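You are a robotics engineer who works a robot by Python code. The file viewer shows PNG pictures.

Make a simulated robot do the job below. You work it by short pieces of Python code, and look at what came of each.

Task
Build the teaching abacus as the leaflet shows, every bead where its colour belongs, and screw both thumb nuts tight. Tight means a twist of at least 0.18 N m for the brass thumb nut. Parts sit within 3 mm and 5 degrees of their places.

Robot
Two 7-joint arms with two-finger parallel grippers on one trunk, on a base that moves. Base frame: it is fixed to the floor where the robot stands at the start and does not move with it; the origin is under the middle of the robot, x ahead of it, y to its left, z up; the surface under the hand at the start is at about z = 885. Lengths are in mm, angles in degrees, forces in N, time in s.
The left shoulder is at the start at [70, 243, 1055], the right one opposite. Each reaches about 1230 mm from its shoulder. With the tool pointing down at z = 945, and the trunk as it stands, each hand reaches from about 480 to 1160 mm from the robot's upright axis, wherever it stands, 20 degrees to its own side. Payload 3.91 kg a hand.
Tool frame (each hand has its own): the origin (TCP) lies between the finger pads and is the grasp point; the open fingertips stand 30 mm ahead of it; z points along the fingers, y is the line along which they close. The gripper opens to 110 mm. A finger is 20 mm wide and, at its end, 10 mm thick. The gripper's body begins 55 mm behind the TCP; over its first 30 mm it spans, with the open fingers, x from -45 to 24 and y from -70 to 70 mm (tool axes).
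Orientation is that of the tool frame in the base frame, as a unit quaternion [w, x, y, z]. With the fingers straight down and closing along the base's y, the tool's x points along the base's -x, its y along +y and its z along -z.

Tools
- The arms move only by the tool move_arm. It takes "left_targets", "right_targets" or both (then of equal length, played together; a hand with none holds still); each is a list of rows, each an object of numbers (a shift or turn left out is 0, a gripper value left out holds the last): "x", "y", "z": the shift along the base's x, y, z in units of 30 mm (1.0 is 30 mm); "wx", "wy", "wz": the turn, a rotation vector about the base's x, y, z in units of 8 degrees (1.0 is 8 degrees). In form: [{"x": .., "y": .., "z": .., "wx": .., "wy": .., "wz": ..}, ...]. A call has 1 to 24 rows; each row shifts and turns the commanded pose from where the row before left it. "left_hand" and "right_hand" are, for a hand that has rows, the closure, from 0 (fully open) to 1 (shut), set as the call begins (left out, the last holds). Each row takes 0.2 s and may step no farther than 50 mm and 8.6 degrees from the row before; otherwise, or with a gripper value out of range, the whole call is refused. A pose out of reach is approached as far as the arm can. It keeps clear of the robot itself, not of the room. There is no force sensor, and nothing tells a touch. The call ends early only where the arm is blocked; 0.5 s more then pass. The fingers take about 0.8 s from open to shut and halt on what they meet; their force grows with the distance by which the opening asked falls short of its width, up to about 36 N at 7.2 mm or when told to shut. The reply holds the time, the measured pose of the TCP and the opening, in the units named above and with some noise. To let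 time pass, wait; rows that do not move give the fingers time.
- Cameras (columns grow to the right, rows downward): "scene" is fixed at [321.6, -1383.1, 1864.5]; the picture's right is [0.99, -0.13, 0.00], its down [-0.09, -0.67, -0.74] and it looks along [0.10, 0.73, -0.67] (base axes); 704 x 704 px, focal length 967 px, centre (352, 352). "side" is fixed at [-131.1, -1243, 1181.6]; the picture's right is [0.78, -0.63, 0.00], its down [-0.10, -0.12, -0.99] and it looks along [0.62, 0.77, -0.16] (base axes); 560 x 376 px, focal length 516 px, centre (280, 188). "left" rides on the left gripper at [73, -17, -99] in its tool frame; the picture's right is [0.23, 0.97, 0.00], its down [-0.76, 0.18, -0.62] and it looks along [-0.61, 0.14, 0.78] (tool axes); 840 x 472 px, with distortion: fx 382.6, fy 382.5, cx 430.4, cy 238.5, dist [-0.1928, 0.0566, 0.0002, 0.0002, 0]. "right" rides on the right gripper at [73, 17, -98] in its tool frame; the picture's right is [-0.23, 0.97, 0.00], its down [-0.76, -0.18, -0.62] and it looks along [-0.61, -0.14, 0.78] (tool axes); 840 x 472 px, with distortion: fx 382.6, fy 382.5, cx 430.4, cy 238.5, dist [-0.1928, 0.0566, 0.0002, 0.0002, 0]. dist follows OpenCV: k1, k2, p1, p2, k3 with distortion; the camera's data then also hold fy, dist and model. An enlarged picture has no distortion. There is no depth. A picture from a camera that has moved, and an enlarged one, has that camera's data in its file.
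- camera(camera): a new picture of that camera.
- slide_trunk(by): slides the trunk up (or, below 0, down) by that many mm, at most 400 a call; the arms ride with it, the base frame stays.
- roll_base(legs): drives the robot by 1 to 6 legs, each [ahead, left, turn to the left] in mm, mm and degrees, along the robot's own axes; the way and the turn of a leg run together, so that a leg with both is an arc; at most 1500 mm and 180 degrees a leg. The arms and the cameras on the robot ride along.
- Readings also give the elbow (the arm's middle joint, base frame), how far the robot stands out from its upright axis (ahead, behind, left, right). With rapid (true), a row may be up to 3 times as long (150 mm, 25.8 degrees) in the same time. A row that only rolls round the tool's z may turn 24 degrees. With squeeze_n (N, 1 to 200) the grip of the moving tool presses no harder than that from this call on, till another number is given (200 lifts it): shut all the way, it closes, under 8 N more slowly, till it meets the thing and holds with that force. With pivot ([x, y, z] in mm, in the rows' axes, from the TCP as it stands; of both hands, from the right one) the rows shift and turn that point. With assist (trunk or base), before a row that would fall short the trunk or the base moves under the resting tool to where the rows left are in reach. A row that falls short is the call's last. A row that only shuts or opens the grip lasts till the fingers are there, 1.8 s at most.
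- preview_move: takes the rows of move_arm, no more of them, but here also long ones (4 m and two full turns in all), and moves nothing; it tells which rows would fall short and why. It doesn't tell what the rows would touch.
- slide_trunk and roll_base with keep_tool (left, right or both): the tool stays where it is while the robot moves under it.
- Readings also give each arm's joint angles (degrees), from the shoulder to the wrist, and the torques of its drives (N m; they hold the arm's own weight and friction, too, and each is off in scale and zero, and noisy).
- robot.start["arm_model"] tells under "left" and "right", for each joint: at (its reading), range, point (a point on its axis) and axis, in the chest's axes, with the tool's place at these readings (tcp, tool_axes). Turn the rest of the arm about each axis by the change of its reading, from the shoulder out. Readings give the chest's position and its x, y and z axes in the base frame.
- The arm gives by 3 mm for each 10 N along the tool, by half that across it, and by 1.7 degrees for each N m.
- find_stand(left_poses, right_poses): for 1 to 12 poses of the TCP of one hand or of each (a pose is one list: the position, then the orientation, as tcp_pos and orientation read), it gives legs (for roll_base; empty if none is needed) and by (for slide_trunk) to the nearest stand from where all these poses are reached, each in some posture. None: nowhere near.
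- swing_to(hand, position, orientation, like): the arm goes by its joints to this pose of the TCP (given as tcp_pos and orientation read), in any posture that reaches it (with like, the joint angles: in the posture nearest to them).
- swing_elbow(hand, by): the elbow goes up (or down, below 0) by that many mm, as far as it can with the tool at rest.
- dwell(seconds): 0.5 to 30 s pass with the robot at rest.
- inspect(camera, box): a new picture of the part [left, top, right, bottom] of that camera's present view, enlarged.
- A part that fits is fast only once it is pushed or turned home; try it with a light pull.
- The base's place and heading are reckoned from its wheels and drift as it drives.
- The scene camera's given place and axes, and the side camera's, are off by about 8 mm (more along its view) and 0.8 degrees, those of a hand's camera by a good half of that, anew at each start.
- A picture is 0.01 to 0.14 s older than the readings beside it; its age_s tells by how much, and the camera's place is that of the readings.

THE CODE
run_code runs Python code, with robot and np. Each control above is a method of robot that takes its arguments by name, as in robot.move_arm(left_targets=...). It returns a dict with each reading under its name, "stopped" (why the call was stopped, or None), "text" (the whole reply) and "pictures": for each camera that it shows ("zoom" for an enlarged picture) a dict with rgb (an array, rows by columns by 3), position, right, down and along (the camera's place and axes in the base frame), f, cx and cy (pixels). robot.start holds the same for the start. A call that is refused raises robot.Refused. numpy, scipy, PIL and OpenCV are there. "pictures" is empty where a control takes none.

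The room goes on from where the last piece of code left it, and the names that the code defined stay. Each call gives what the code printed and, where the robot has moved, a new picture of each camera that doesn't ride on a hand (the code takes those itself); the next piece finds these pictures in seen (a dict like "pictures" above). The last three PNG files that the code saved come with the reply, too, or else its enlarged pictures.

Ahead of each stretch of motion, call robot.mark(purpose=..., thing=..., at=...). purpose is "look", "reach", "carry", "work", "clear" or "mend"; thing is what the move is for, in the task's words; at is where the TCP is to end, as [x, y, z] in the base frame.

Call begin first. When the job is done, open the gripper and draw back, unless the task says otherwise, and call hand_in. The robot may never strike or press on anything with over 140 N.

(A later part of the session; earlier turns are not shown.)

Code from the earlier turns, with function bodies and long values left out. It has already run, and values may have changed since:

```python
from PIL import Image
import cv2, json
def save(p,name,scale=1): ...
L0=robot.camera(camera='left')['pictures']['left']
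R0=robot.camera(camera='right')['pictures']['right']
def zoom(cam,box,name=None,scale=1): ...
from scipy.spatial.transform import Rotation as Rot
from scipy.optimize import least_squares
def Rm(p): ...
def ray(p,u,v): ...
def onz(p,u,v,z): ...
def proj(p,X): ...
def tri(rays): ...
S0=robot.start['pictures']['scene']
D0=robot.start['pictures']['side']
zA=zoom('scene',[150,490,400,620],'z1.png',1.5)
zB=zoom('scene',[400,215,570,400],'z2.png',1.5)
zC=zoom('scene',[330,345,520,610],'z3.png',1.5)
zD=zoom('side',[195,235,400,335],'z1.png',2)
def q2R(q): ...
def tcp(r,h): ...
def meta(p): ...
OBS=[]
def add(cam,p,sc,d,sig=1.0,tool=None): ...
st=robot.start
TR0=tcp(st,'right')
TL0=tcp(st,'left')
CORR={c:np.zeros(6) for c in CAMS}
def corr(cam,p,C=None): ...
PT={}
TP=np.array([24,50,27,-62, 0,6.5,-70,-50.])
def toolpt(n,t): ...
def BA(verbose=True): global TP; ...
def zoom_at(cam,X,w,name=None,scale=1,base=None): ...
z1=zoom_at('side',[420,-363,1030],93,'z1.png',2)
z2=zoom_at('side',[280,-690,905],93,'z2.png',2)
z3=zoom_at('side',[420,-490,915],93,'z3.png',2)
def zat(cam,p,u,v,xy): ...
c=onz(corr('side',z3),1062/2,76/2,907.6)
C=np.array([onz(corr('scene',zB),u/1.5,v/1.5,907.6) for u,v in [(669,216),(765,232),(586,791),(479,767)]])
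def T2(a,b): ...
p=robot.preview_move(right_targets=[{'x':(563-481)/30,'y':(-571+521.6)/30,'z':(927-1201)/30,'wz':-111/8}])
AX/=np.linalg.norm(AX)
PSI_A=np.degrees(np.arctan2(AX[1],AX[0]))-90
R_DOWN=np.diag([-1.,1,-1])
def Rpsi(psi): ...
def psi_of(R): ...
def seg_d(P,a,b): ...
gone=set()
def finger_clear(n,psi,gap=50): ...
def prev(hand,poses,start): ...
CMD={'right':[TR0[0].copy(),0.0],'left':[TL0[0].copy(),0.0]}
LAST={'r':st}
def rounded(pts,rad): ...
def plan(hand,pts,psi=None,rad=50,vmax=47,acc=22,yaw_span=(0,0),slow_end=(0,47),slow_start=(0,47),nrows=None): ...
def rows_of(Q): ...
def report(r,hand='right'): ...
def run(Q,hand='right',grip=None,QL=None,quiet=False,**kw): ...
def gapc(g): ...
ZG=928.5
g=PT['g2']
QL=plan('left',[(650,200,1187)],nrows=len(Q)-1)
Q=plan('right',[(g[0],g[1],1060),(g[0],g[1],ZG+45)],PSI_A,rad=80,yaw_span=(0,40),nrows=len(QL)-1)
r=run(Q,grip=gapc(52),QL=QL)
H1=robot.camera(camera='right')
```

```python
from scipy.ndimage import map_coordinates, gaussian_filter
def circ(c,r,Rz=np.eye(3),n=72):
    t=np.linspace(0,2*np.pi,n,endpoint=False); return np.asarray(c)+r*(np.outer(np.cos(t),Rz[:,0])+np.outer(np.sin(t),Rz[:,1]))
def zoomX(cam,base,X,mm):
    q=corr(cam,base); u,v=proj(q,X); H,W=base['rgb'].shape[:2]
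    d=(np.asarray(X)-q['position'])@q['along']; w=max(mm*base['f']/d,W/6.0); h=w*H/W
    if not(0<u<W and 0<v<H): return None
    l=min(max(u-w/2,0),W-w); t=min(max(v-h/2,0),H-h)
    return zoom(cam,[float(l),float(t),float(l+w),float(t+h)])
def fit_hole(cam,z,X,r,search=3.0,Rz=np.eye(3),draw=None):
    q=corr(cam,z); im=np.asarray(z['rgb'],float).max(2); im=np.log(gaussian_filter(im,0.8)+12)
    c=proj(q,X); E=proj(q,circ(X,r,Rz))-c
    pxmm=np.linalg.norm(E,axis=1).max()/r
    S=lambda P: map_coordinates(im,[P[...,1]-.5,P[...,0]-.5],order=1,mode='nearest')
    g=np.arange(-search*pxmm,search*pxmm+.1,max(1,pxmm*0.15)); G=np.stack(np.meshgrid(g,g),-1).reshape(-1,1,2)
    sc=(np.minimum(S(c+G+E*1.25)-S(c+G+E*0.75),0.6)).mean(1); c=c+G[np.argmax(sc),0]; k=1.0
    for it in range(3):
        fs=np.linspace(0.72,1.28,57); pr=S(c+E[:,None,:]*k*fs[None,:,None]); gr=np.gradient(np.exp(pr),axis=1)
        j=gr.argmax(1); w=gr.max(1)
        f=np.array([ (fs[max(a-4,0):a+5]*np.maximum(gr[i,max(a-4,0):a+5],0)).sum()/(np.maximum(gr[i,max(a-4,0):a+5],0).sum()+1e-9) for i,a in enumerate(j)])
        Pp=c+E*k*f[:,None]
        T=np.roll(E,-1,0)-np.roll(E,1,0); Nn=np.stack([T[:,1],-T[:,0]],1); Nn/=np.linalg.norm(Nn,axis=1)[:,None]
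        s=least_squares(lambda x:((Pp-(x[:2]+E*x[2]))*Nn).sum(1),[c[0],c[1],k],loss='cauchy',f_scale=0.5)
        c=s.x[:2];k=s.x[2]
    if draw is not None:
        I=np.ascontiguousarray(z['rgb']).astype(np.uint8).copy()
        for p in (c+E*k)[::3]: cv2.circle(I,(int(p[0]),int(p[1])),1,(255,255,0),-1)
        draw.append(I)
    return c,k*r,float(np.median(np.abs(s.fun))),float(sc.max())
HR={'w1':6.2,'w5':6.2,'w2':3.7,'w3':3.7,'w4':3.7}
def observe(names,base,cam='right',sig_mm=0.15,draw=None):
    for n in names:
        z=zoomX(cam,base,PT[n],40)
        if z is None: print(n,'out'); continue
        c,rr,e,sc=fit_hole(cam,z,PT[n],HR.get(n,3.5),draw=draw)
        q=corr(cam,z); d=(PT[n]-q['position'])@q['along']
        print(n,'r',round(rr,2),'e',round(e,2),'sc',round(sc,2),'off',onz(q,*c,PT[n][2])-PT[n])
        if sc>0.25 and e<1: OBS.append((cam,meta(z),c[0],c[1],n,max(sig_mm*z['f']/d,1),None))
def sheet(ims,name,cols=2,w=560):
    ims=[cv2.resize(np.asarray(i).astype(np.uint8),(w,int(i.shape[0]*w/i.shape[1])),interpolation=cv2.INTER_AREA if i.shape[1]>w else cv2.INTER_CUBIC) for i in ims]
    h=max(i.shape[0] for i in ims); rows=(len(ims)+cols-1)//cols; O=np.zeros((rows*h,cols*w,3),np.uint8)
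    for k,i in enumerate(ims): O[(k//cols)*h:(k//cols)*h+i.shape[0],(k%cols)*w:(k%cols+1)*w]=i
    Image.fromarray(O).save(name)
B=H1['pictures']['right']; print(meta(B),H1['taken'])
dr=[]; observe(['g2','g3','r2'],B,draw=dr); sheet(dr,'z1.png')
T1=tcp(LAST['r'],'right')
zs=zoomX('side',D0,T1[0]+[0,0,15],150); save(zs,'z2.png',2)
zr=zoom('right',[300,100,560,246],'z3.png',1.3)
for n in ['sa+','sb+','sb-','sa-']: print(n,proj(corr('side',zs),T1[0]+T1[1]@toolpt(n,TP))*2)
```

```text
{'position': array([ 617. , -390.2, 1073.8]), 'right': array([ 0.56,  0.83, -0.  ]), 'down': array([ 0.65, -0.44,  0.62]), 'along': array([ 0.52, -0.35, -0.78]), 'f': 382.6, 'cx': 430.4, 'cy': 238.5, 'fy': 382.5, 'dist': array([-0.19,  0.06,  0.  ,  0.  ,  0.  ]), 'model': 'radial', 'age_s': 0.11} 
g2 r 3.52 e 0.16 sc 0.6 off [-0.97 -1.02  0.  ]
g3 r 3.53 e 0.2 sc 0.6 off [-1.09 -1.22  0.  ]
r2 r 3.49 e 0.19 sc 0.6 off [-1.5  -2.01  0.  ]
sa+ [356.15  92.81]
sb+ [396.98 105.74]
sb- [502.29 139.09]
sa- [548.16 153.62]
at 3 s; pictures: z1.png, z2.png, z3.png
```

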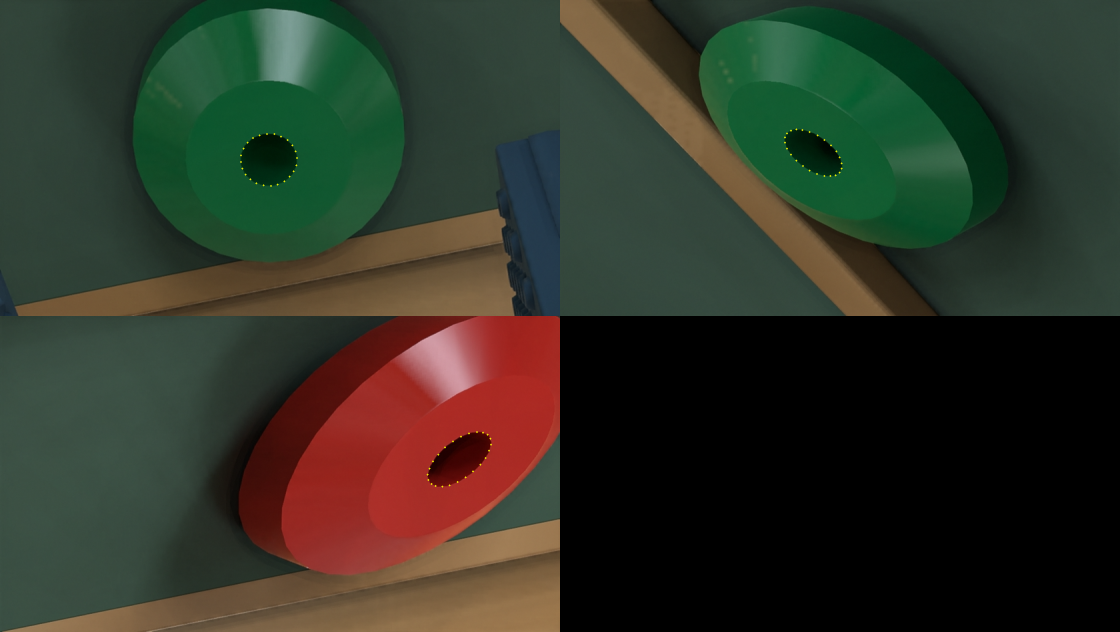

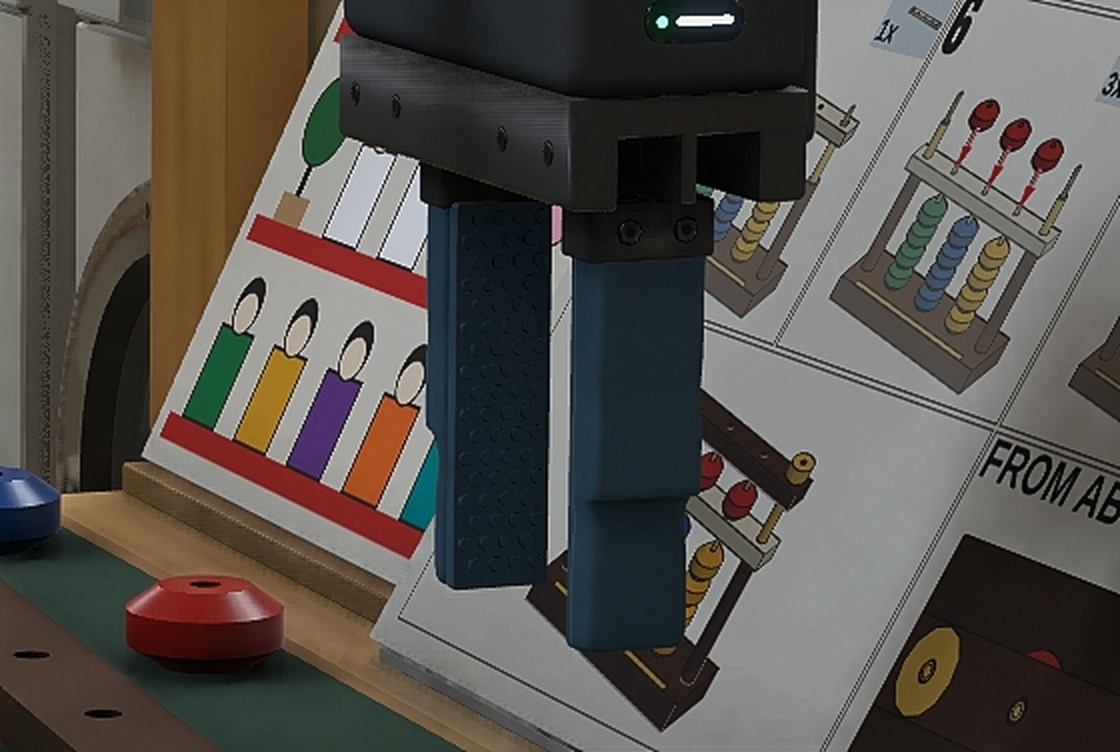

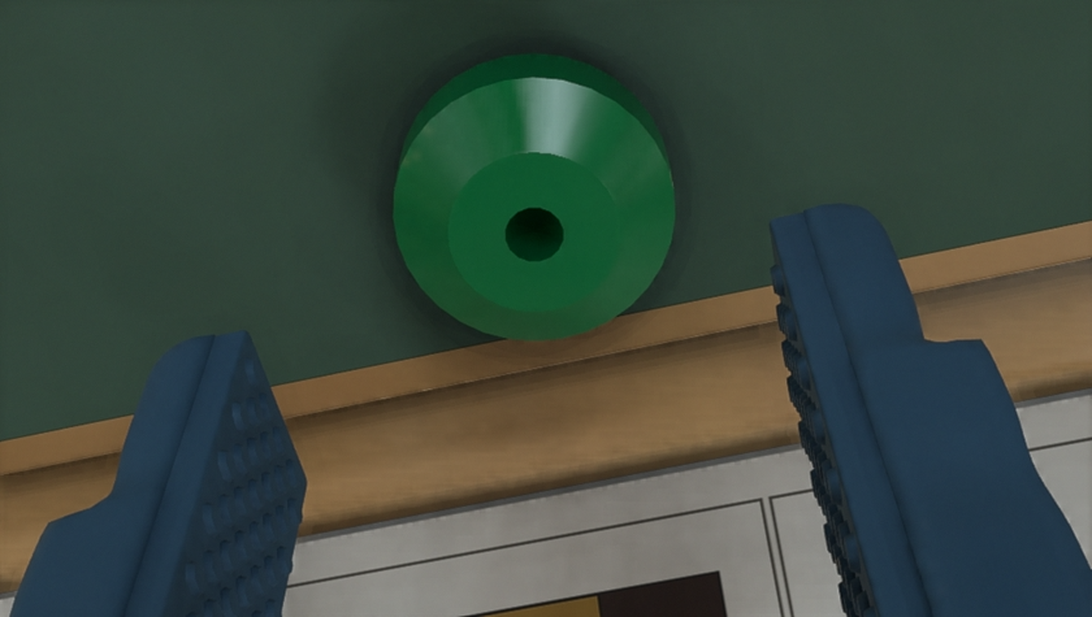

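```python
_tp=toolpt
def toolpt(n,t):
    if isinstance(n,tuple): return np.array(n,float)
    return _tp(n,t)
add('side',zs,2,{'sa+':(355.5,93),'sb+':(396,105),'sb-':(502,138),'sa-':(548,153)},0.7,T1)
for X,uv in (((10,-25.9,30),(246,331)),((10,25.9,30),(769,218)),((-10,-25.9,30),(306,481))):
    print(X,proj(corr('right',zr),T1[0]+T1[1]@np.array(X))*1.3,uv)
for X in ((10,25.9,30),(-10,25.9,30),(10,-25.9,30),(-10,-35.9,30),(10,-35.9,30)):
    print(X,proj(corr('side',zs),T1[0]+T1[1]@np.array(X))*2)
BA()
for X,uv in (((10,-25.9,30),(246,331)),((10,25.9,30),(769,218)),((-10,-25.9,30),(306,481))):
    print(X,proj(corr('right',zr),T1[0]+T1[1]@np.array(X))*1.3,uv)
```

```text
(10, -25.9, 30) [277.72 326.83] (246, 331)
(10, 25.9, 30) [787.78 221.93] (769, 218)
(-10, -25.9, 30) [337.37 485.52] (306, 481)
(10, 25.9, 30) [453.91 589.23]
(-10, 25.9, 30) [550.33 582.49]
(10, -25.9, 30) [562.95 643.68]
(-10, -35.9, 30) [685.74 647.29]
(10, -35.9, 30) [585.09 654.73]
rms 0.3696228547821106
scene [-1.88 -0.27 -0.25  0.25  0.51  0.11] [1.09 1.13 1.09 0.05 0.05 0.03]
side [ 0.29 -5.08  0.09  0.25 -0.15 -0.13] [0.61 0.66 0.8  0.02 0.03 0.04]
right [  0.7    2.71 -11.48  -0.26  -0.48   0.1 ] [0.21 0.45 0.54 0.05 0.04 0.05]
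left [  0.58  -3.76 -11.22  -0.36   0.35  -0.07] [0.31 0.49 0.6  0.09 0.13 0.13]
TP [ 23.53  45.95  25.23 -63.93   0.33   5.55 -71.5  -48.57]
P1 [ 457.75 -262.84 1065.68] [0.6  0.93 0.64]
P2 [ 380.19 -463.27 1065.67] [0.54 0.74 0.64]
R1 [ 439.81 -308.97 1051.03] [0.6  0.87 0.61]
R2 [ 418.91 -363.32 1051.02] [0.56 0.78 0.61]
R3 [ 398.01 -417.03 1051.01] [0.55 0.74 0.61]
b1 [ 799.02 -120.07  914.03] [0.57 0.56 0.53]
b2 [ 604.54 -320.66  914.02] [0.55 0.54 0.53]
b3 [ 560.   -393.36  914.02] [0.5  0.48 0.53]
b4 [ 237.59 -700.78  914.04] [0.55 0.61 0.54]
d1 [ 739.91 -163.86  908.07] [0.54 0.52 0.59]
d2 [ 718.81 -208.45  908.05] [0.63 0.67 0.59]
d3 [ 694.14 -260.58  908.05] [0.61 0.63 0.59]
d4 [ 669.55 -312.65  908.05] [0.61 0.67 0.59]
d5 [ 648.25 -357.61  908.05] [0.6  0.65 0.59]
g1 [739.12 -95.6  914.04] [0.57 0.55 0.53]
g2 [ 680.41 -433.    914.02] [0.41 0.26 0.53]
g3 [ 560.82 -571.89  914.08] [0.43 0.43 0.53]
g4 [ 379.41 -533.64  914.04] [0.52 0.55 0.53]
n1 [ 664.19 -132.96  908.75] [0.66 0.92 0.81]
n2 [ 464.32 -114.14  908.76] [0.71 1.2  0.81]
r1 [ 618.76 -240.18  914.03] [0.57 0.58 0.53]
r2 [ 751.85 -251.04  913.98] [0.49 0.4  0.53]
r3 [ 323.79 -738.71  914.02] [0.54 0.55 0.53]
w1 [ 493.45 -393.67  907.91] [0.52 0.48 0.57]
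w2 [ 477.84 -440.9   907.91] [0.51 0.46 0.57]
w3 [ 459.77 -495.66  907.91] [0.48 0.38 0.57]
w4 [ 441.71 -550.53  907.9 ] [0.48 0.4  0.57]
w5 [ 426.01 -597.72  907.91] [0.48 0.4  0.57]
y1 [ 247.11 -640.48  914.04] [0.54 0.62 0.53]
y2 [ 313.39 -639.65  914.03] [0.54 0.6  0.53]
y3 [ 363.9  -681.8   914.02] [0.5  0.51 0.53]
y4 [ 472.85 -743.11  914.02] [0.53 0.46 0.53]
(10, -25.9, 30) [280.13 331.71] (246, 331)
(10, 25.9, 30) [787.78 227.2 ] (769, 218)
(-10, -25.9, 30) [339.48 489.55] (306, 481)
at 3 s; pictures: none, as the robot has not moved
```

```python
def overlay(cam,p,pts,scale=1,col=(255,0,255)):
    I=cv2.resize(np.asarray(p['rgb']).astype(np.uint8),None,fx=scale,fy=scale,interpolation=cv2.INTER_CUBIC)
    for u,v in proj(corr(cam,p),np.array(pts))*scale:
        if abs(u)<1e4 and abs(v)<1e4: cv2.circle(I,(int(u*4),int(v*4)),6,col,-1,cv2.LINE_AA,2)
    return I
def fingers(T,gap):
    P=[(x,s*gap/2,z) for s in(1,-1) for x in(10,-10) for z in np.arange(-40,31,5)]+[toolpt(n,TP) for n in['sa+','sb+','sb-','sa-']]
    return T[0]+np.array(P,float)@T[1].T
a=overlay('right',R0,fingers(TR0,110),2)[180:780,300:1400]
b=overlay('left',L0,fingers(TL0,110),2)[230:830,300:1400]
Image.fromarray(np.vstack([a,b])).save('z1.png')
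Image.fromarray(overlay('right',B,fingers(T1,51.8),2)[180:780,300:1400]).save('z2.png')
zc=zoomX('scene',S0,T1[0]+[0,0,15],150); Image.fromarray(overlay('scene',zc,fingers(T1,51.8),1.5)).save('z3.png')
```

```text
at 3 s; pictures: z1.png, z2.png, z3.png
```

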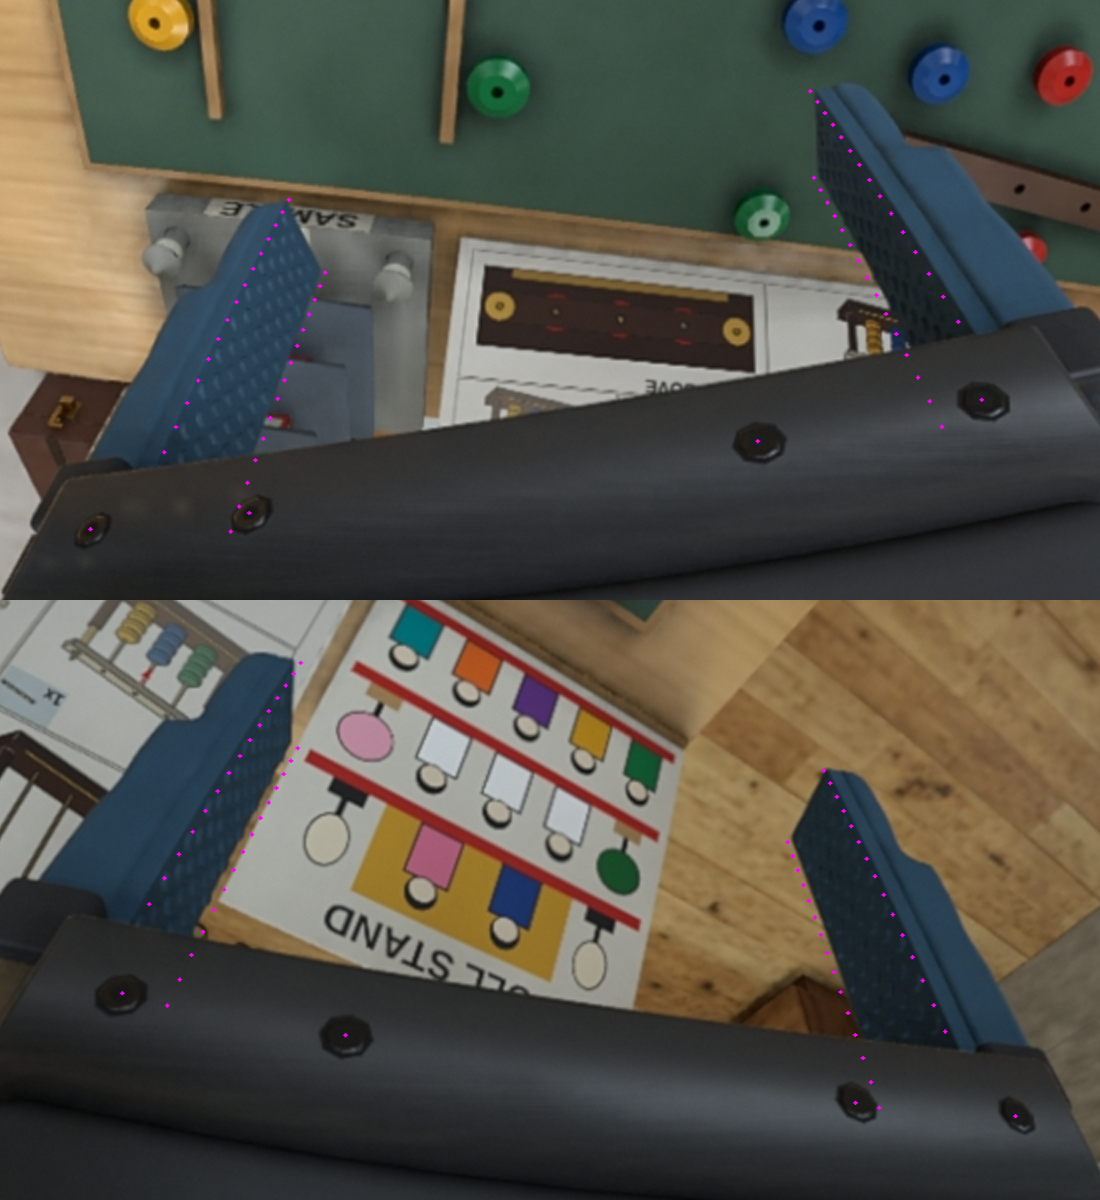

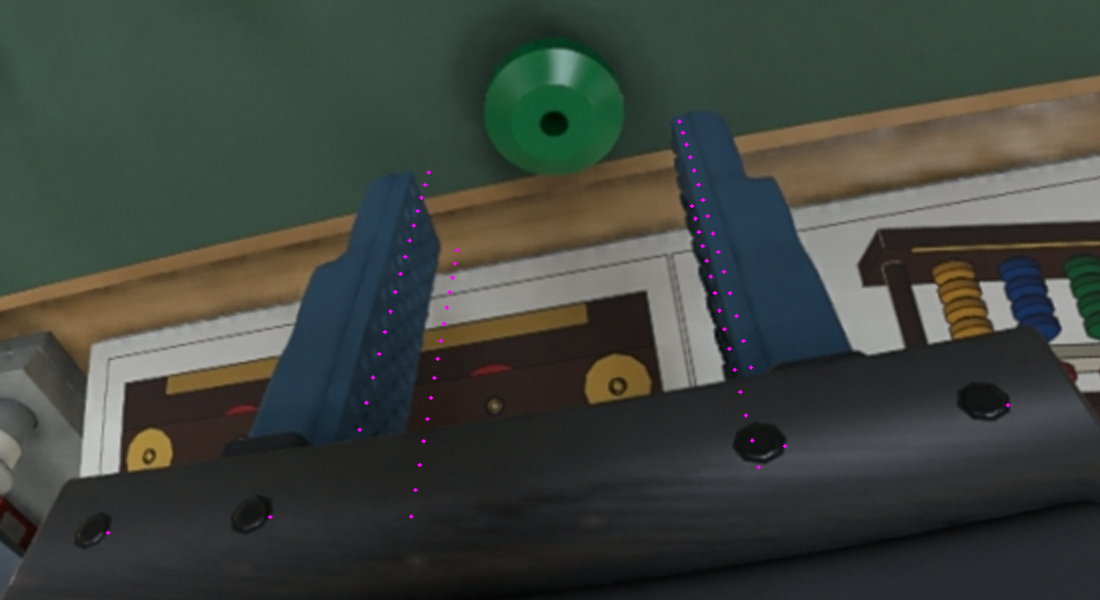

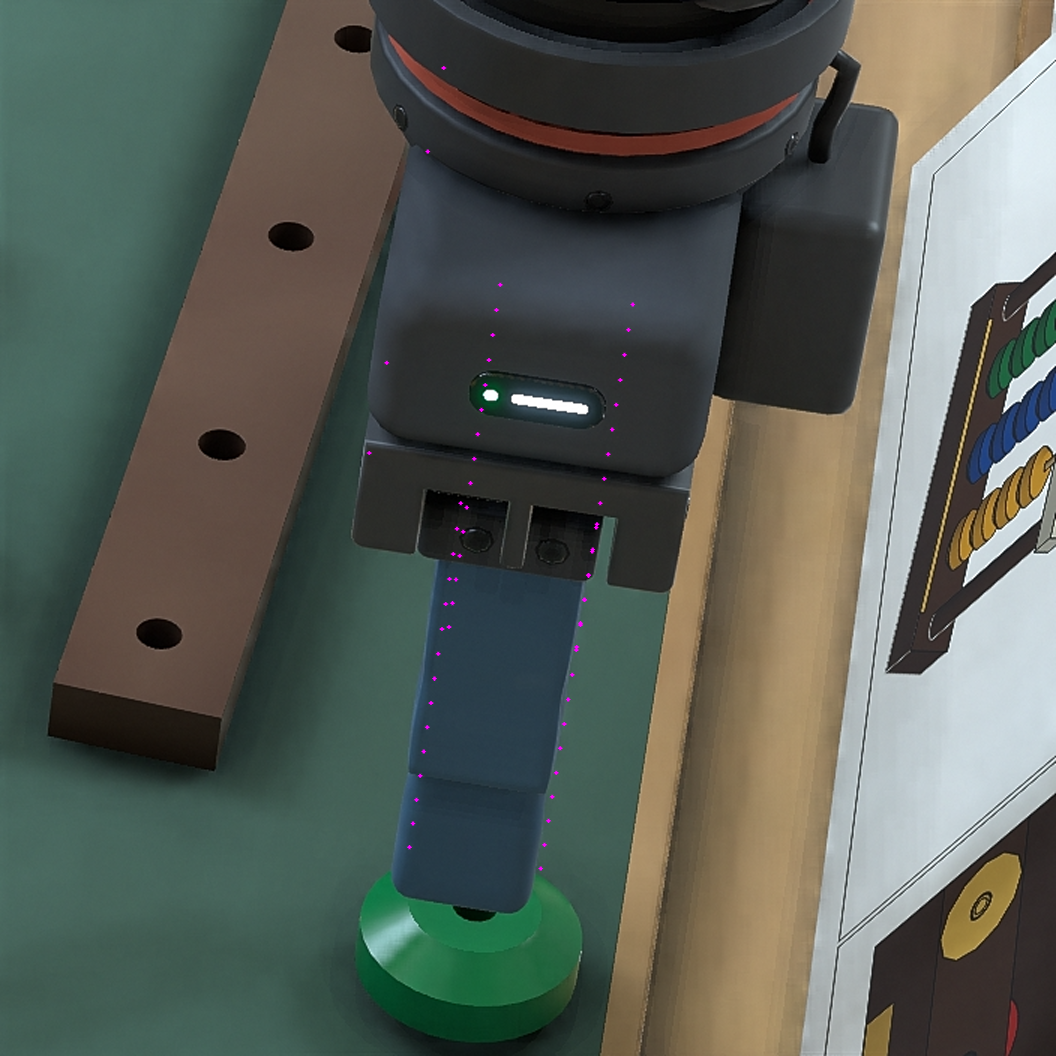

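```python
CAMOFF=TR0[1].T@(R0['position']-TR0[0]); CAMROT=Rm(R0)@TR0[1]
print(CAMOFF,CAMROT)
def tool_from_cam(p):
    R=Rm(p).T@CAMROT; u,s,vt=np.linalg.svd(R); R=u@vt
    return np.array(p['position'])-R@CAMOFF,R
print('T1',T1[0],'cmd',CMD['right'])
for p in (B,zr): print(tool_from_cam(p)[0],p['age_s'])
for i in range(4):
    h=robot.camera(camera='right'); p=h['pictures']['right']; T=tool_from_cam(p); print(T[0],psi_of(T[1]),np.degrees(T[1][:2,2]),p['age_s'])
print(h['text'])
```

```text
[ 73.3   17.4  -97.75] [[-0.23  0.97 -0.  ]
 [-0.76 -0.18 -0.63]
 [-0.61 -0.14  0.78]]
T1 [ 680.5 -431.   976.6] cmd [array([ 682.06, -432.27,  973.5 ]), -21.149730511644975]
[ 678.89 -433.07  976.01] 0.11
[ 678.89 -433.07  976.01] 0.11
[ 678.89 -433.07  976.01] -21.094856926248532 [-0.14 -0.15] 0.11
[ 678.89 -433.07  976.01] -21.094856926248532 [-0.14 -0.15] 0.11
[ 678.89 -433.07  976.01] -21.094856926248532 [-0.14 -0.15] 0.11
[ 678.89 -433.07  976.01] -21.094856926248532 [-0.14 -0.15] 0.11
taken
at 3 s; pictures: none, as the robot has not moved
```

```python
T1c=tool_from_cam(B)
OBS[:]=[o if o[6] is not T1 else o[:6]+(T1c,) for o in OBS]
BA(False); print(CORR,TP,PT['g2'],PT['R1'])
for X,uv in (((10,-25.9,30),(246,331)),((10,25.9,30),(769,218)),((-10,-25.9,30),(306,481))):
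    print(X,proj(corr('right',zr),T1c[0]+T1c[1]@np.array(X))*1.3,uv)
def look(hand='right'):
    p=robot.camera(camera=hand)['pictures'][hand]; return p,tool_from_cam(p)
def sync(T,hand='right'):
    psi=psi_of(T[1]); psi+=360*round((CMD[hand][1]-psi)/360)
    CMD[hand]=[T[0].copy(),psi]
sync(T1c)
g=PT['g2']; ZG=929.0
r=run(plan('right',[(g[0],g[1],ZG)],PSI_A,vmax=20,acc=12))
p,T=look(); print('cam tcp',T[0],psi_of(T[1]),np.degrees(T[1][:2,2]))
save(p,'r.png'); zs=zoomX('side',D0,g,120); save(zs,'z1.png',2)
```

```text
{'scene': array([-1.67, -1.12, -3.01,  0.31,  0.54,  0.13]), 'side': array([ 0.22, -4.94, -2.76,  0.27, -0.15, -0.12]), 'right': array([  0.63,   2.75, -11.55,  -0.31,  -0.47,   0.13]), 'left': array([  0.5 ,  -3.75, -11.37,  -0.35,   0.26,  -0.03])} [ 23.79  45.86  25.18 -64.21   0.45   5.56 -71.58 -48.78] [ 680.46 -433.19  913.39] [ 439.28 -308.85 1050.64]
(10, -25.9, 30) [254.87 328.64] (246, 331)
(10, 25.9, 30) [759.9  222.62] (769, 218)
(-10, -25.9, 30) [316.27 486.1 ] (306, 481)
t=5.0 stop=None tcp=[ 682.1 -432.1  928.9] err=[ 1.64  1.09 -0.1 ] psi=-21.20 tilt=[-0.02 -0.11] gap=51.8 elbow=[279.3, -651.9, 1343.1] q=[-30.6, 129.6, 18.5, 113.2, -63.8, 61.9, -125.1] tau=[42.2, 23.78, 19.29, -10.55, 0.17, -0.12, -0.14]
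cam tcp [ 681.82 -432.31  927.44] -21.10602101943826 [-0.17 -0.11]
at 5 s; pictures: scene, side, r.png, z1.png
```

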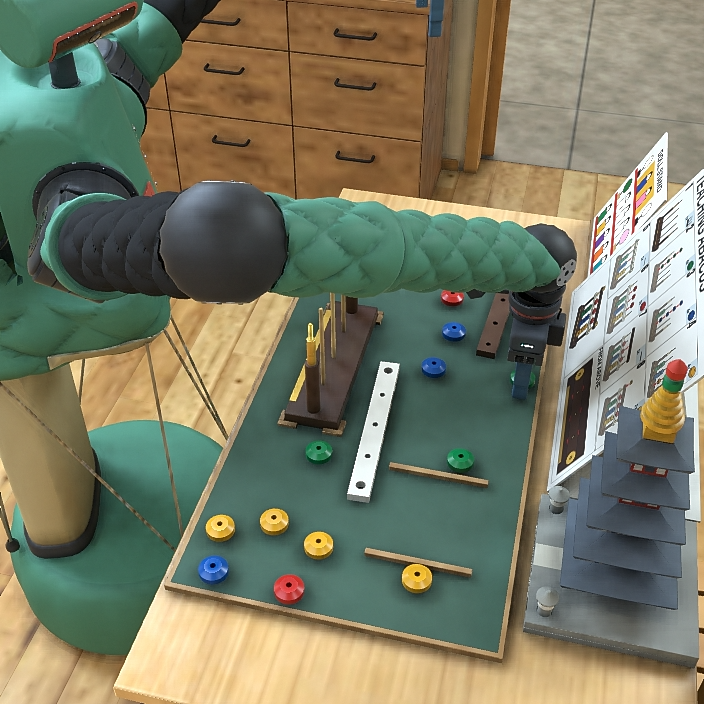

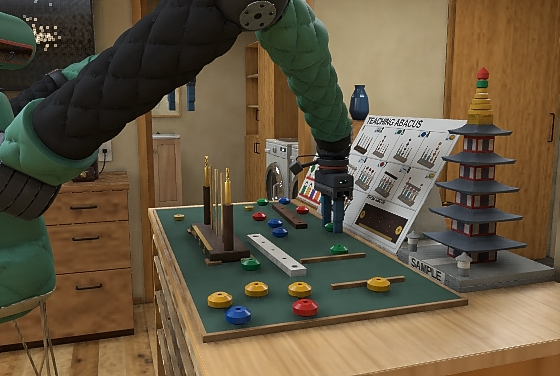

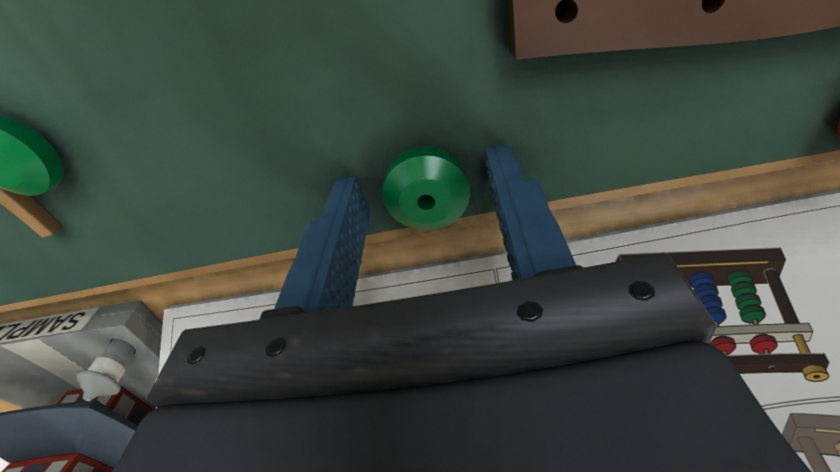

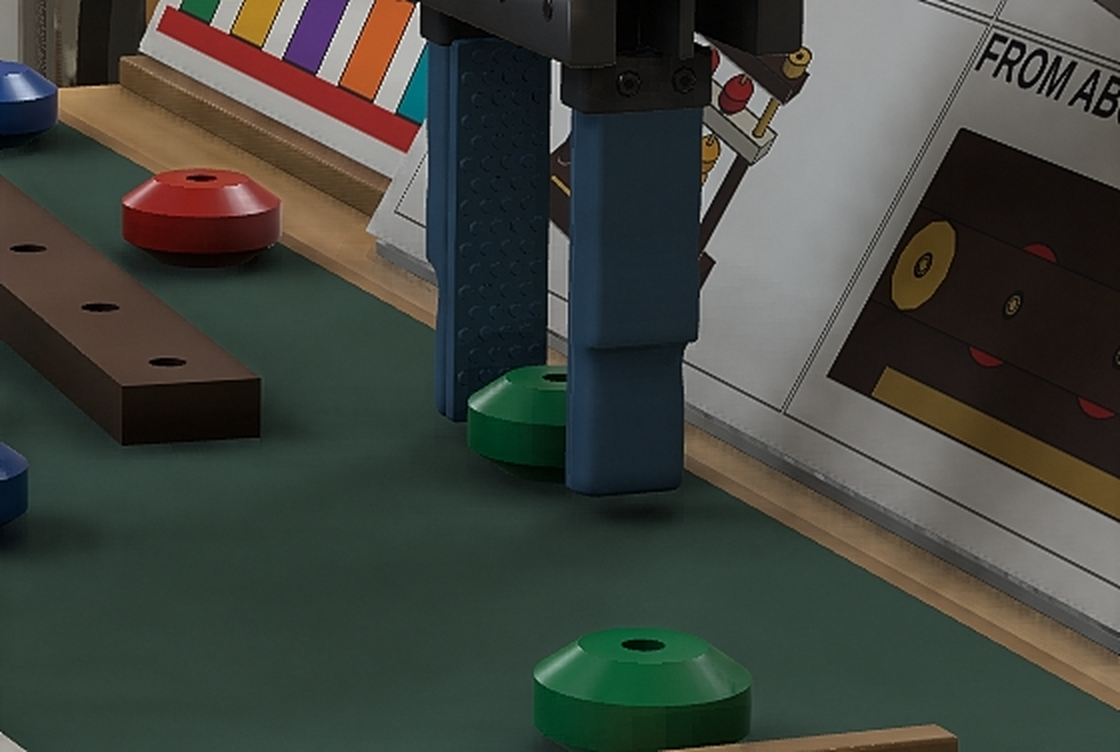

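```python
dr=[]; observe(['g2','d5'],p,draw=dr)
LOG=[]
def hold(n=1): 
    return np.repeat(np.r_[CMD['right'][0],CMD['right'][1]][None],n+1,0)
r=run(hold(1),grip=1.0,squeeze_n=14)
p,T=look(); print('cam tcp',T[0],psi_of(T[1]),np.degrees(T[1][:2,2]))
def bead_in_hand(p,T,ztool,guess=(0,0),r=3.5,draw=None):
    X=T[0]+T[1]@np.array([guess[0],guess[1],ztool]); z=zoomX('right',p,X,40)
    c,rr,e,sc=fit_hole('right',z,X,r,search=4,Rz=T[1],draw=draw)
    o,d=ray(corr('right',z),*c); o=T[1].T@(o-T[0]); d=T[1].T@d
    return o+d*(ztool-o[2])/d[2],rr,e,sc
ZT=T[0][2]-PT['g2'][2]
print(ZT,bead_in_hand(p,T,ZT,draw=dr)); sheet(dr,'z1.png')
```

```text
g2 r 3.48 e 0.27 sc 0.58 off [1.03 1.86 0.  ]
d5 r 3.7 e 0.25 sc 0.6 off [1.34 0.75 0.  ]
t=6.6 stop=None tcp=[ 682.5 -432.6  929.4] err=[2.04 0.59 0.4 ] psi=-21.09 tilt=[-0.18  0.27] gap=32.0 elbow=[279.9, -651.1, 1342.2] q=[-30.7, 129.5, 18.6, 113.0, -63.4, 62.1, -125.4] tau=[43.15, 23.34, 18.45, -10.02, 0.13, 0.08, -0.12]
cam tcp [ 682.05 -434.1   928.49] -20.977611437643283 [-0.44  0.11]
15.102904923566598 (array([ 0.2 ,  0.18, 15.1 ]), np.float64(3.5295740827757647), 0.21314304761893288, 0.5486647499200904)
at 7 s; pictures: scene, side, z1.png
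```

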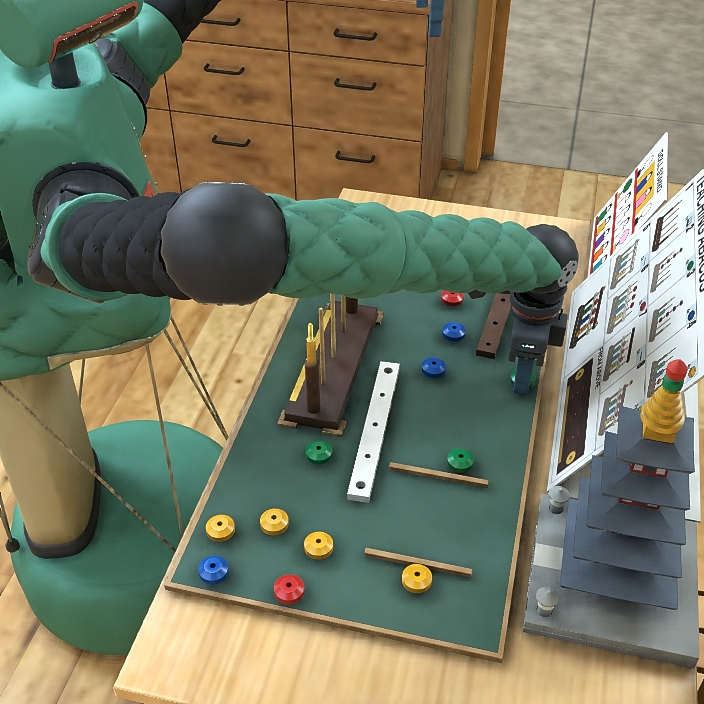

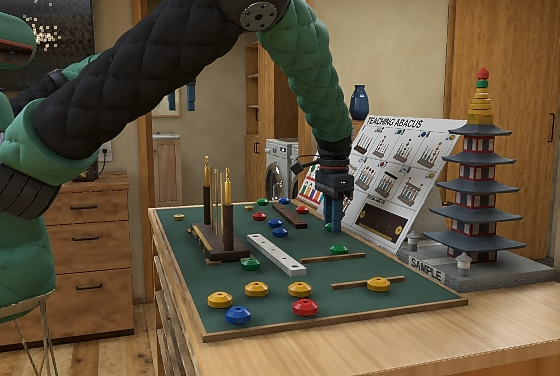

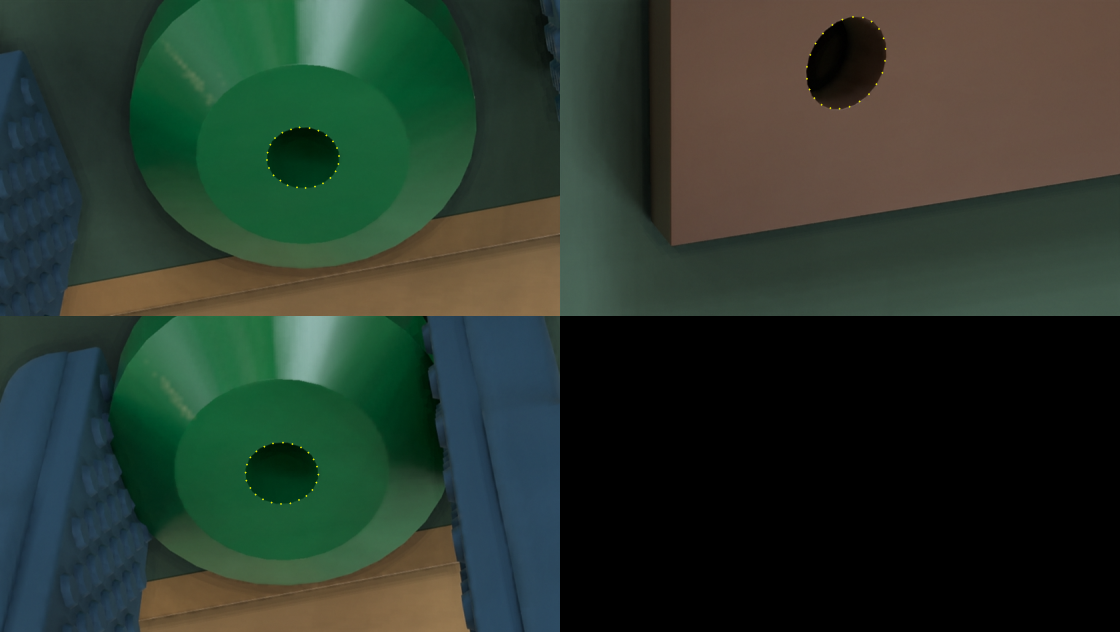

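```python
CMD['right']=[np.array([682.0,-432.6,928.7]),PSI_A]
def carry_pts(src,dst,zh,ztop=1120):
    src=np.array(src[:2]);dst=np.array(dst[:2]); d=np.linalg.norm(dst-src); u=(dst-src)/d
    return [(*src,1040),(*(dst-u*min(d*0.55,110)),ztop+4),(*dst,ztop),(*dst,zh)]
R1=PT['R1']
Q=plan('right',carry_pts(CMD['right'][0],R1,1094),PSI_A,rad=[90,60,24],slow_start=(8,14),slow_end=(15,14))
print(len(Q),Q[:,:3].round(0).tolist())
robot.mark(purpose='carry',thing='first green bead',at=[float(R1[0]),float(R1[1]),1025.])
r=run(Q)
p,T=look(); print('cam tcp',T[0],psi_of(T[1]),np.degrees(T[1][:2,2]))
save(p,'r.png'); zs=zoomX('side',D0,[R1[0],R1[1],1055],100); save(zs,'z1.png',2)
zc=zoomX('scene',S0,[R1[0],R1[1],1055],100); save(zc,'z2.png',1)
print(bead_in_hand(p,T,ZT))
```

```text
13 [[682.0, -433.0, 929.0], [682.0, -433.0, 939.0], [681.0, -432.0, 966.0], [673.0, -428.0, 1006.0], [654.0, -418.0, 1044.0], [625.0, -403.0, 1072.0], [591.0, -386.0, 1093.0], [556.0, -368.0, 1111.0], [518.0, -349.0, 1120.0], [479.0, -329.0, 1122.0], [449.0, -314.0, 1118.0], [440.0, -309.0, 1104.0], [439.0, -309.0, 1094.0]]
t=9.5 stop=None tcp=[ 439.1 -307.3 1096.9] err=[-0.18  1.55  2.9 ] psi=-21.09 tilt=[-0.18  0.27] gap=32.0 elbow=[96.1, -662.4, 1395.0] q=[1.5, 127.5, 20.8, 139.0, -49.3, 74.9, -108.8] tau=[18.13, 24.5, 14.25, -14.71, 0.08, -0.1, -0.09]
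cam tcp [ 439.8  -308.92 1095.34] -21.098351585343092 [-0.54  0.17]
(array([ 0.19,  0.17, 15.1 ]), np.float64(3.528570578521082), 0.19852838337849635, 0.5881803471886643)
at 9 s; pictures: scene, side, r.png, z1.png, z2.png
```

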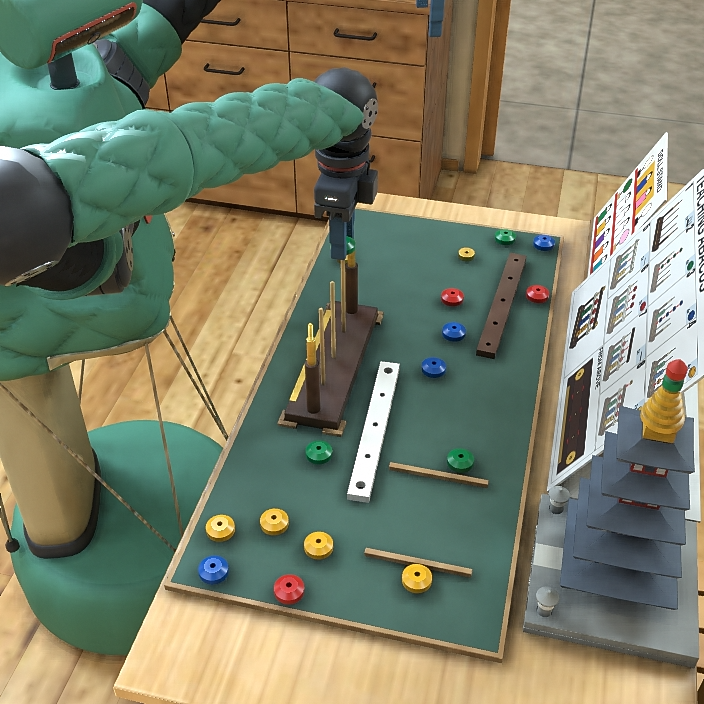

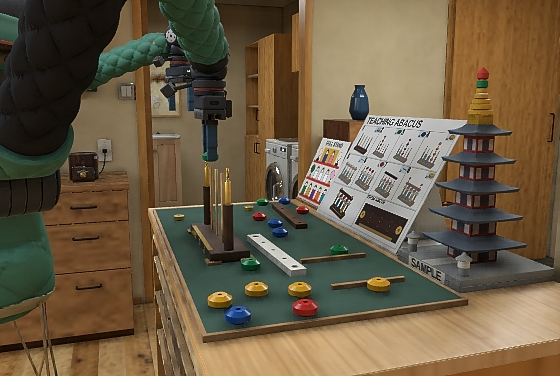

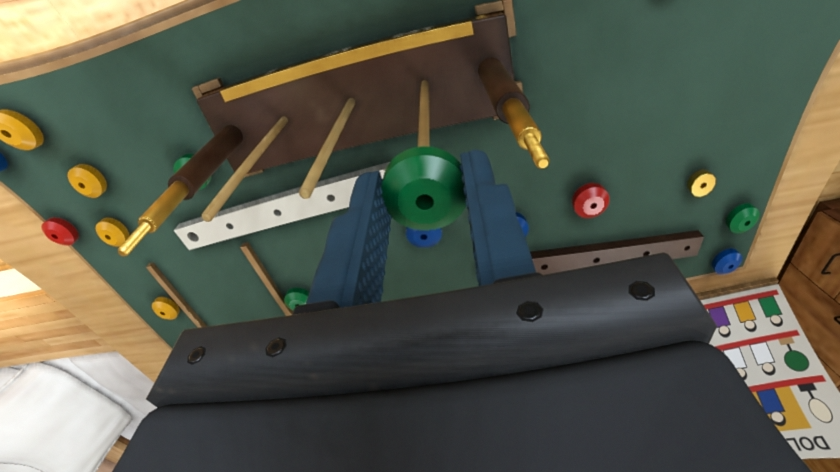

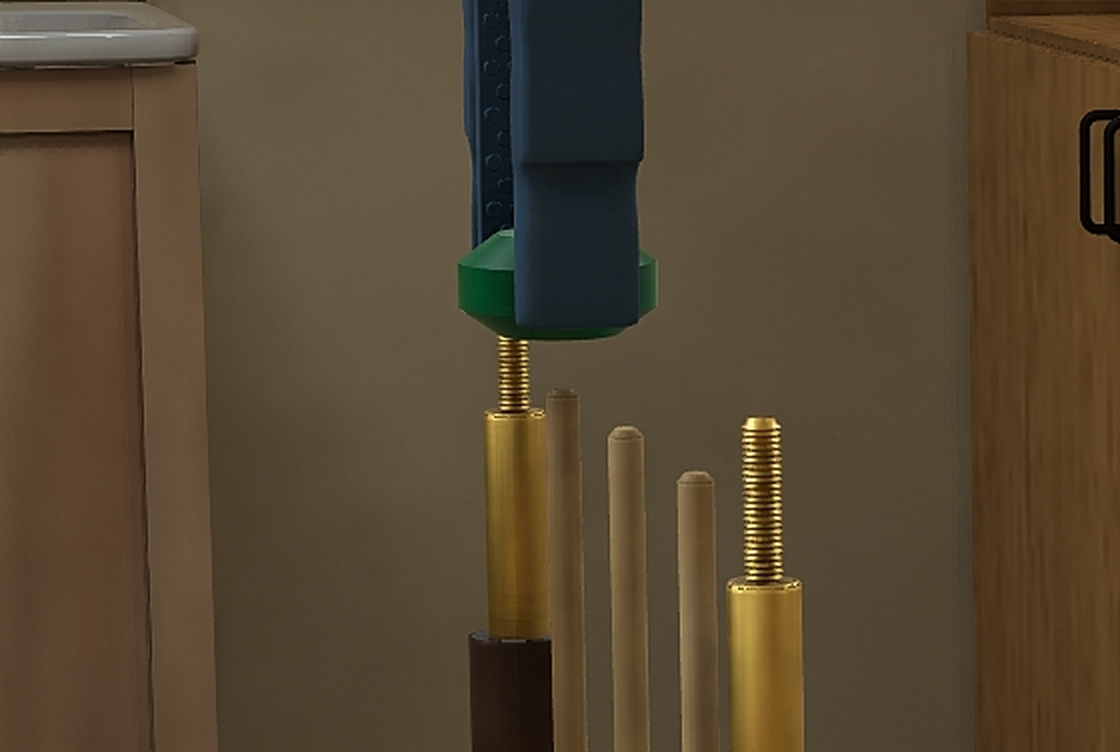

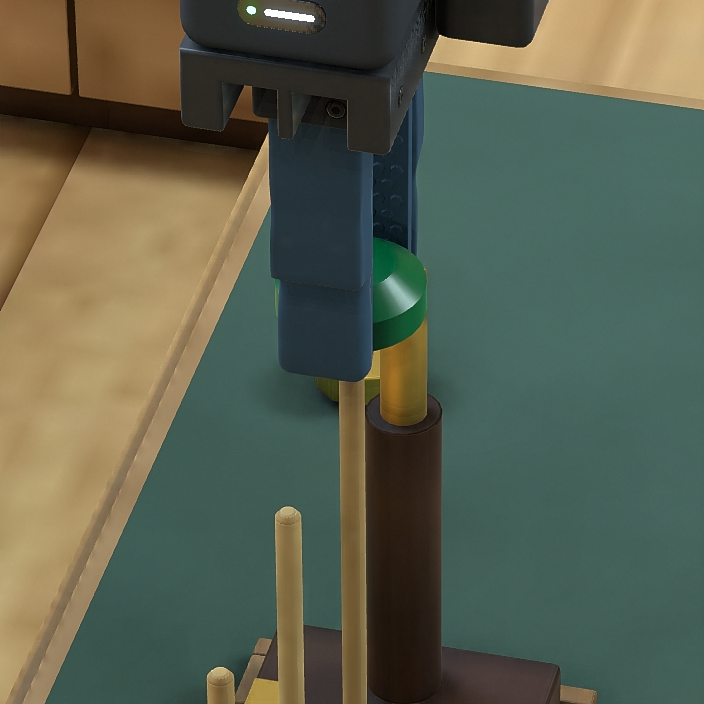

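```python
def cyl_mid(cam,z,X,r,half_len=2.0,search=3.0,q=None,draw=None):
    """image point midway between the two silhouette edges of a vertical cylinder (axis through X)"""
    q=q or corr(cam,z); X=np.asarray(X,float)
    v=X[:2]-q['position'][:2]; D=np.linalg.norm(v); v/=D; lat=np.array([-v[1],v[0],0])
    im=z.setdefault('_f',gaussian_filter(np.log(np.asarray(z['rgb'],float)+15),(0.7,0.7,0)))
    H,W=im.shape[:2]
    rr=r/np.sqrt(1-(r/D)**2); step=0.04
    ls=np.arange(-rr-search-1,rr+search+1,step); hs=np.linspace(-half_len,half_len,15)
    P=proj(q,X+ls[None,:,None]*lat+hs[:,None,None]*np.array([0,0,1.]))
    if P[...,0].min()<1 or P[...,0].max()>W-1 or P[...,1].min()<1 or P[...,1].max()>H-1: return None
    pr=np.stack([map_coordinates(im[...,c],[P[...,1]-.5,P[...,0]-.5],order=1).mean(0) for c in range(3)],1)
    mmpx=step/np.linalg.norm(P[7,1]-P[7,0])
    g=np.linalg.norm(np.gradient(gaussian_filter(pr,(max(0.6*mmpx/step,1),0)),axis=0),axis=1)/step*mmpx
    ds=np.arange(-search,search,step); gs=gaussian_filter(g,max(0.12/step,1))
    sc=np.sqrt(np.interp(ds-rr,ls,gs)*np.interp(ds+rr,ls,gs)); d=ds[sc.argmax()]
    e=[]
    for s in(-1,1):
        w=np.abs(ls-(d+s*rr))<max(0.35,1.5*mmpx); i=np.where(w)[0][g[w].argmax()]
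        w=np.abs(ls-ls[i])<2*mmpx; ww=np.maximum(g[w]-0.3*g[i],0); e.append((ls[w]*ww).sum()/ww.sum())
    m=(e[0]+e[1])/2; uv=proj(q,X+m*lat)
    if draw is not None:
        for ee in e:
            a=proj(q,X+ee*lat); cv2.circle(draw,(int(a[0]),int(a[1])),2,(255,0,255),-1)
    return uv,m,(e[1]-e[0])/2*r/rr,sc.max(),mmpx
CYL={'P1':[(1060,2.9),(1050,2.9),(1034,5.5),(1012,5.5),(985,9)],'P2':[(1060,2.9),(1050,2.9),(1034,5.5),(1012,5.5),(985,9)]}
for n in('R1','R2','R3'): CYL[n]=[(1045,2.9),(1030,2.9),(1015,2.9),(1000,2.9),(960,2.9),(930,2.9)]
def zoomPts(cam,base,Xs,margin=18):
    q=corr(cam,base); U=proj(q,np.array(Xs,float)); H,W=base['rgb'].shape[:2]
    l,t=np.maximum(U.min(0)-margin,0); r_,b=np.minimum(U.max(0)+margin,[W,H])
    if r_-l<10 or b-t<10: return None
    return zoom(cam,[float(l),float(t),float(r_),float(b)])
dr=[]
for n in CYL:
    z=zoomPts('right',p,[(*PT[n][:2],h) for h,_ in CYL[n]]); I=np.ascontiguousarray(z['rgb']).astype(np.uint8).copy()
    for h,rad in CYL[n]:
        m=cyl_mid('right',z,(*PT[n][:2],h),rad,draw=I); print(n,h,None if m is None else np.round(m[1:],3))
    dr.append(I)
I=np.ascontiguousarray(zs['rgb']).astype(np.uint8).copy()
for n in CYL:
    for h,rad in CYL[n][:3]:
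        m=cyl_mid('side',zs,(*PT[n][:2],h),rad,search=1.2,draw=I); print('side',n,h,None if m is None else np.round(m[1:],3))
print(cyl_mid('side',zs,(*R1[:2],1094-ZT-9),17.4,draw=I))
dr.append(I); sheet(dr,'z1.png')
```

```text
P1 1060 [-0.49  2.93  0.17  0.08]
P1 1050 [-0.49  2.94  0.18  0.09]
P1 1034 [-0.49  5.72  0.09  0.1 ]
P1 1012 [-0.47  5.75  0.07  0.1 ]
P1 985 [-0.02  8.9   0.11  0.12]
P2 1060 [0.04 2.9  0.17 0.1 ]
P2 1050 [-0.07  2.93  0.22  0.1 ]
P2 1034 [-0.18  5.78  0.09  0.11]
P2 1012 [-0.34  5.77  0.13  0.12]
P2 985 [-0.62  9.22  0.11  0.13]
R1 1045 [-2.44  2.94  0.03  0.11]
R1 1030 [-0.64  2.95  0.07  0.12]
R1 1015 [-0.7   2.97  0.27  0.12]
R1 1000 [-0.75  2.96  0.24  0.13]
R1 960 [-0.87  2.97  0.24  0.15]
R1 930 [-0.98  2.97  0.24  0.17]
R2 1045 [-0.01  3.    0.25  0.11]
R2 1030 [-0.08  3.01  0.29  0.12]
R2 1015 [-0.17  3.02  0.3   0.13]
R2 1000 [-0.26  3.01  0.3   0.14]
R2 960 [-0.47  3.03  0.32  0.16]
R2 930 [-0.64  3.03  0.3   0.17]
R3 1045 [0.04 2.98 0.15 0.12]
R3 1030 [-0.04  3.    0.27  0.13]
R3 1015 [-0.13  3.    0.23  0.13]
R3 1000 [-0.23  3.    0.32  0.14]
R3 960 [-0.48  3.01  0.33  0.16]
R3 930 [-0.67  3.01  0.29  0.18]
side P1 1060 [1.66 2.67 0.07 0.36]
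side P1 1050 [-0.3   2.58  0.14  0.36]
side P1 1034 [-0.64  5.23  0.13  0.37]
side P2 1060 [-0.36  2.69  0.2   0.3 ]
side P2 1050 [-0.41  2.6   0.17  0.3 ]
side P2 1034 [-0.64  5.28  0.19  0.3 ]
side R1 1045 [0.01 2.74 0.09 0.35]
side R1 1030 [0.11 2.92 0.12 0.35]
side R1 1015 [0.24 3.03 0.13 0.35]
side R2 1045 [-0.12  2.95  0.18  0.33]
side R2 1030 [-0.11  2.98  0.16  0.33]
side R2 1015 [-0.11  3.    0.18  0.34]
side R3 1045 [-0.08  2.72  0.14  0.32]
side R3 1030 [-0.32  2.98  0.2   0.32]
side R3 1015 [0.04 2.67 0.11 0.32]
(array([278.47, 145.83]), np.float64(0.16251358144634231), np.float64(16.97951643638633), np.float64(0.21055279688933146), np.float64(0.35061579786896924))
at 9 s; pictures: z1.png
```

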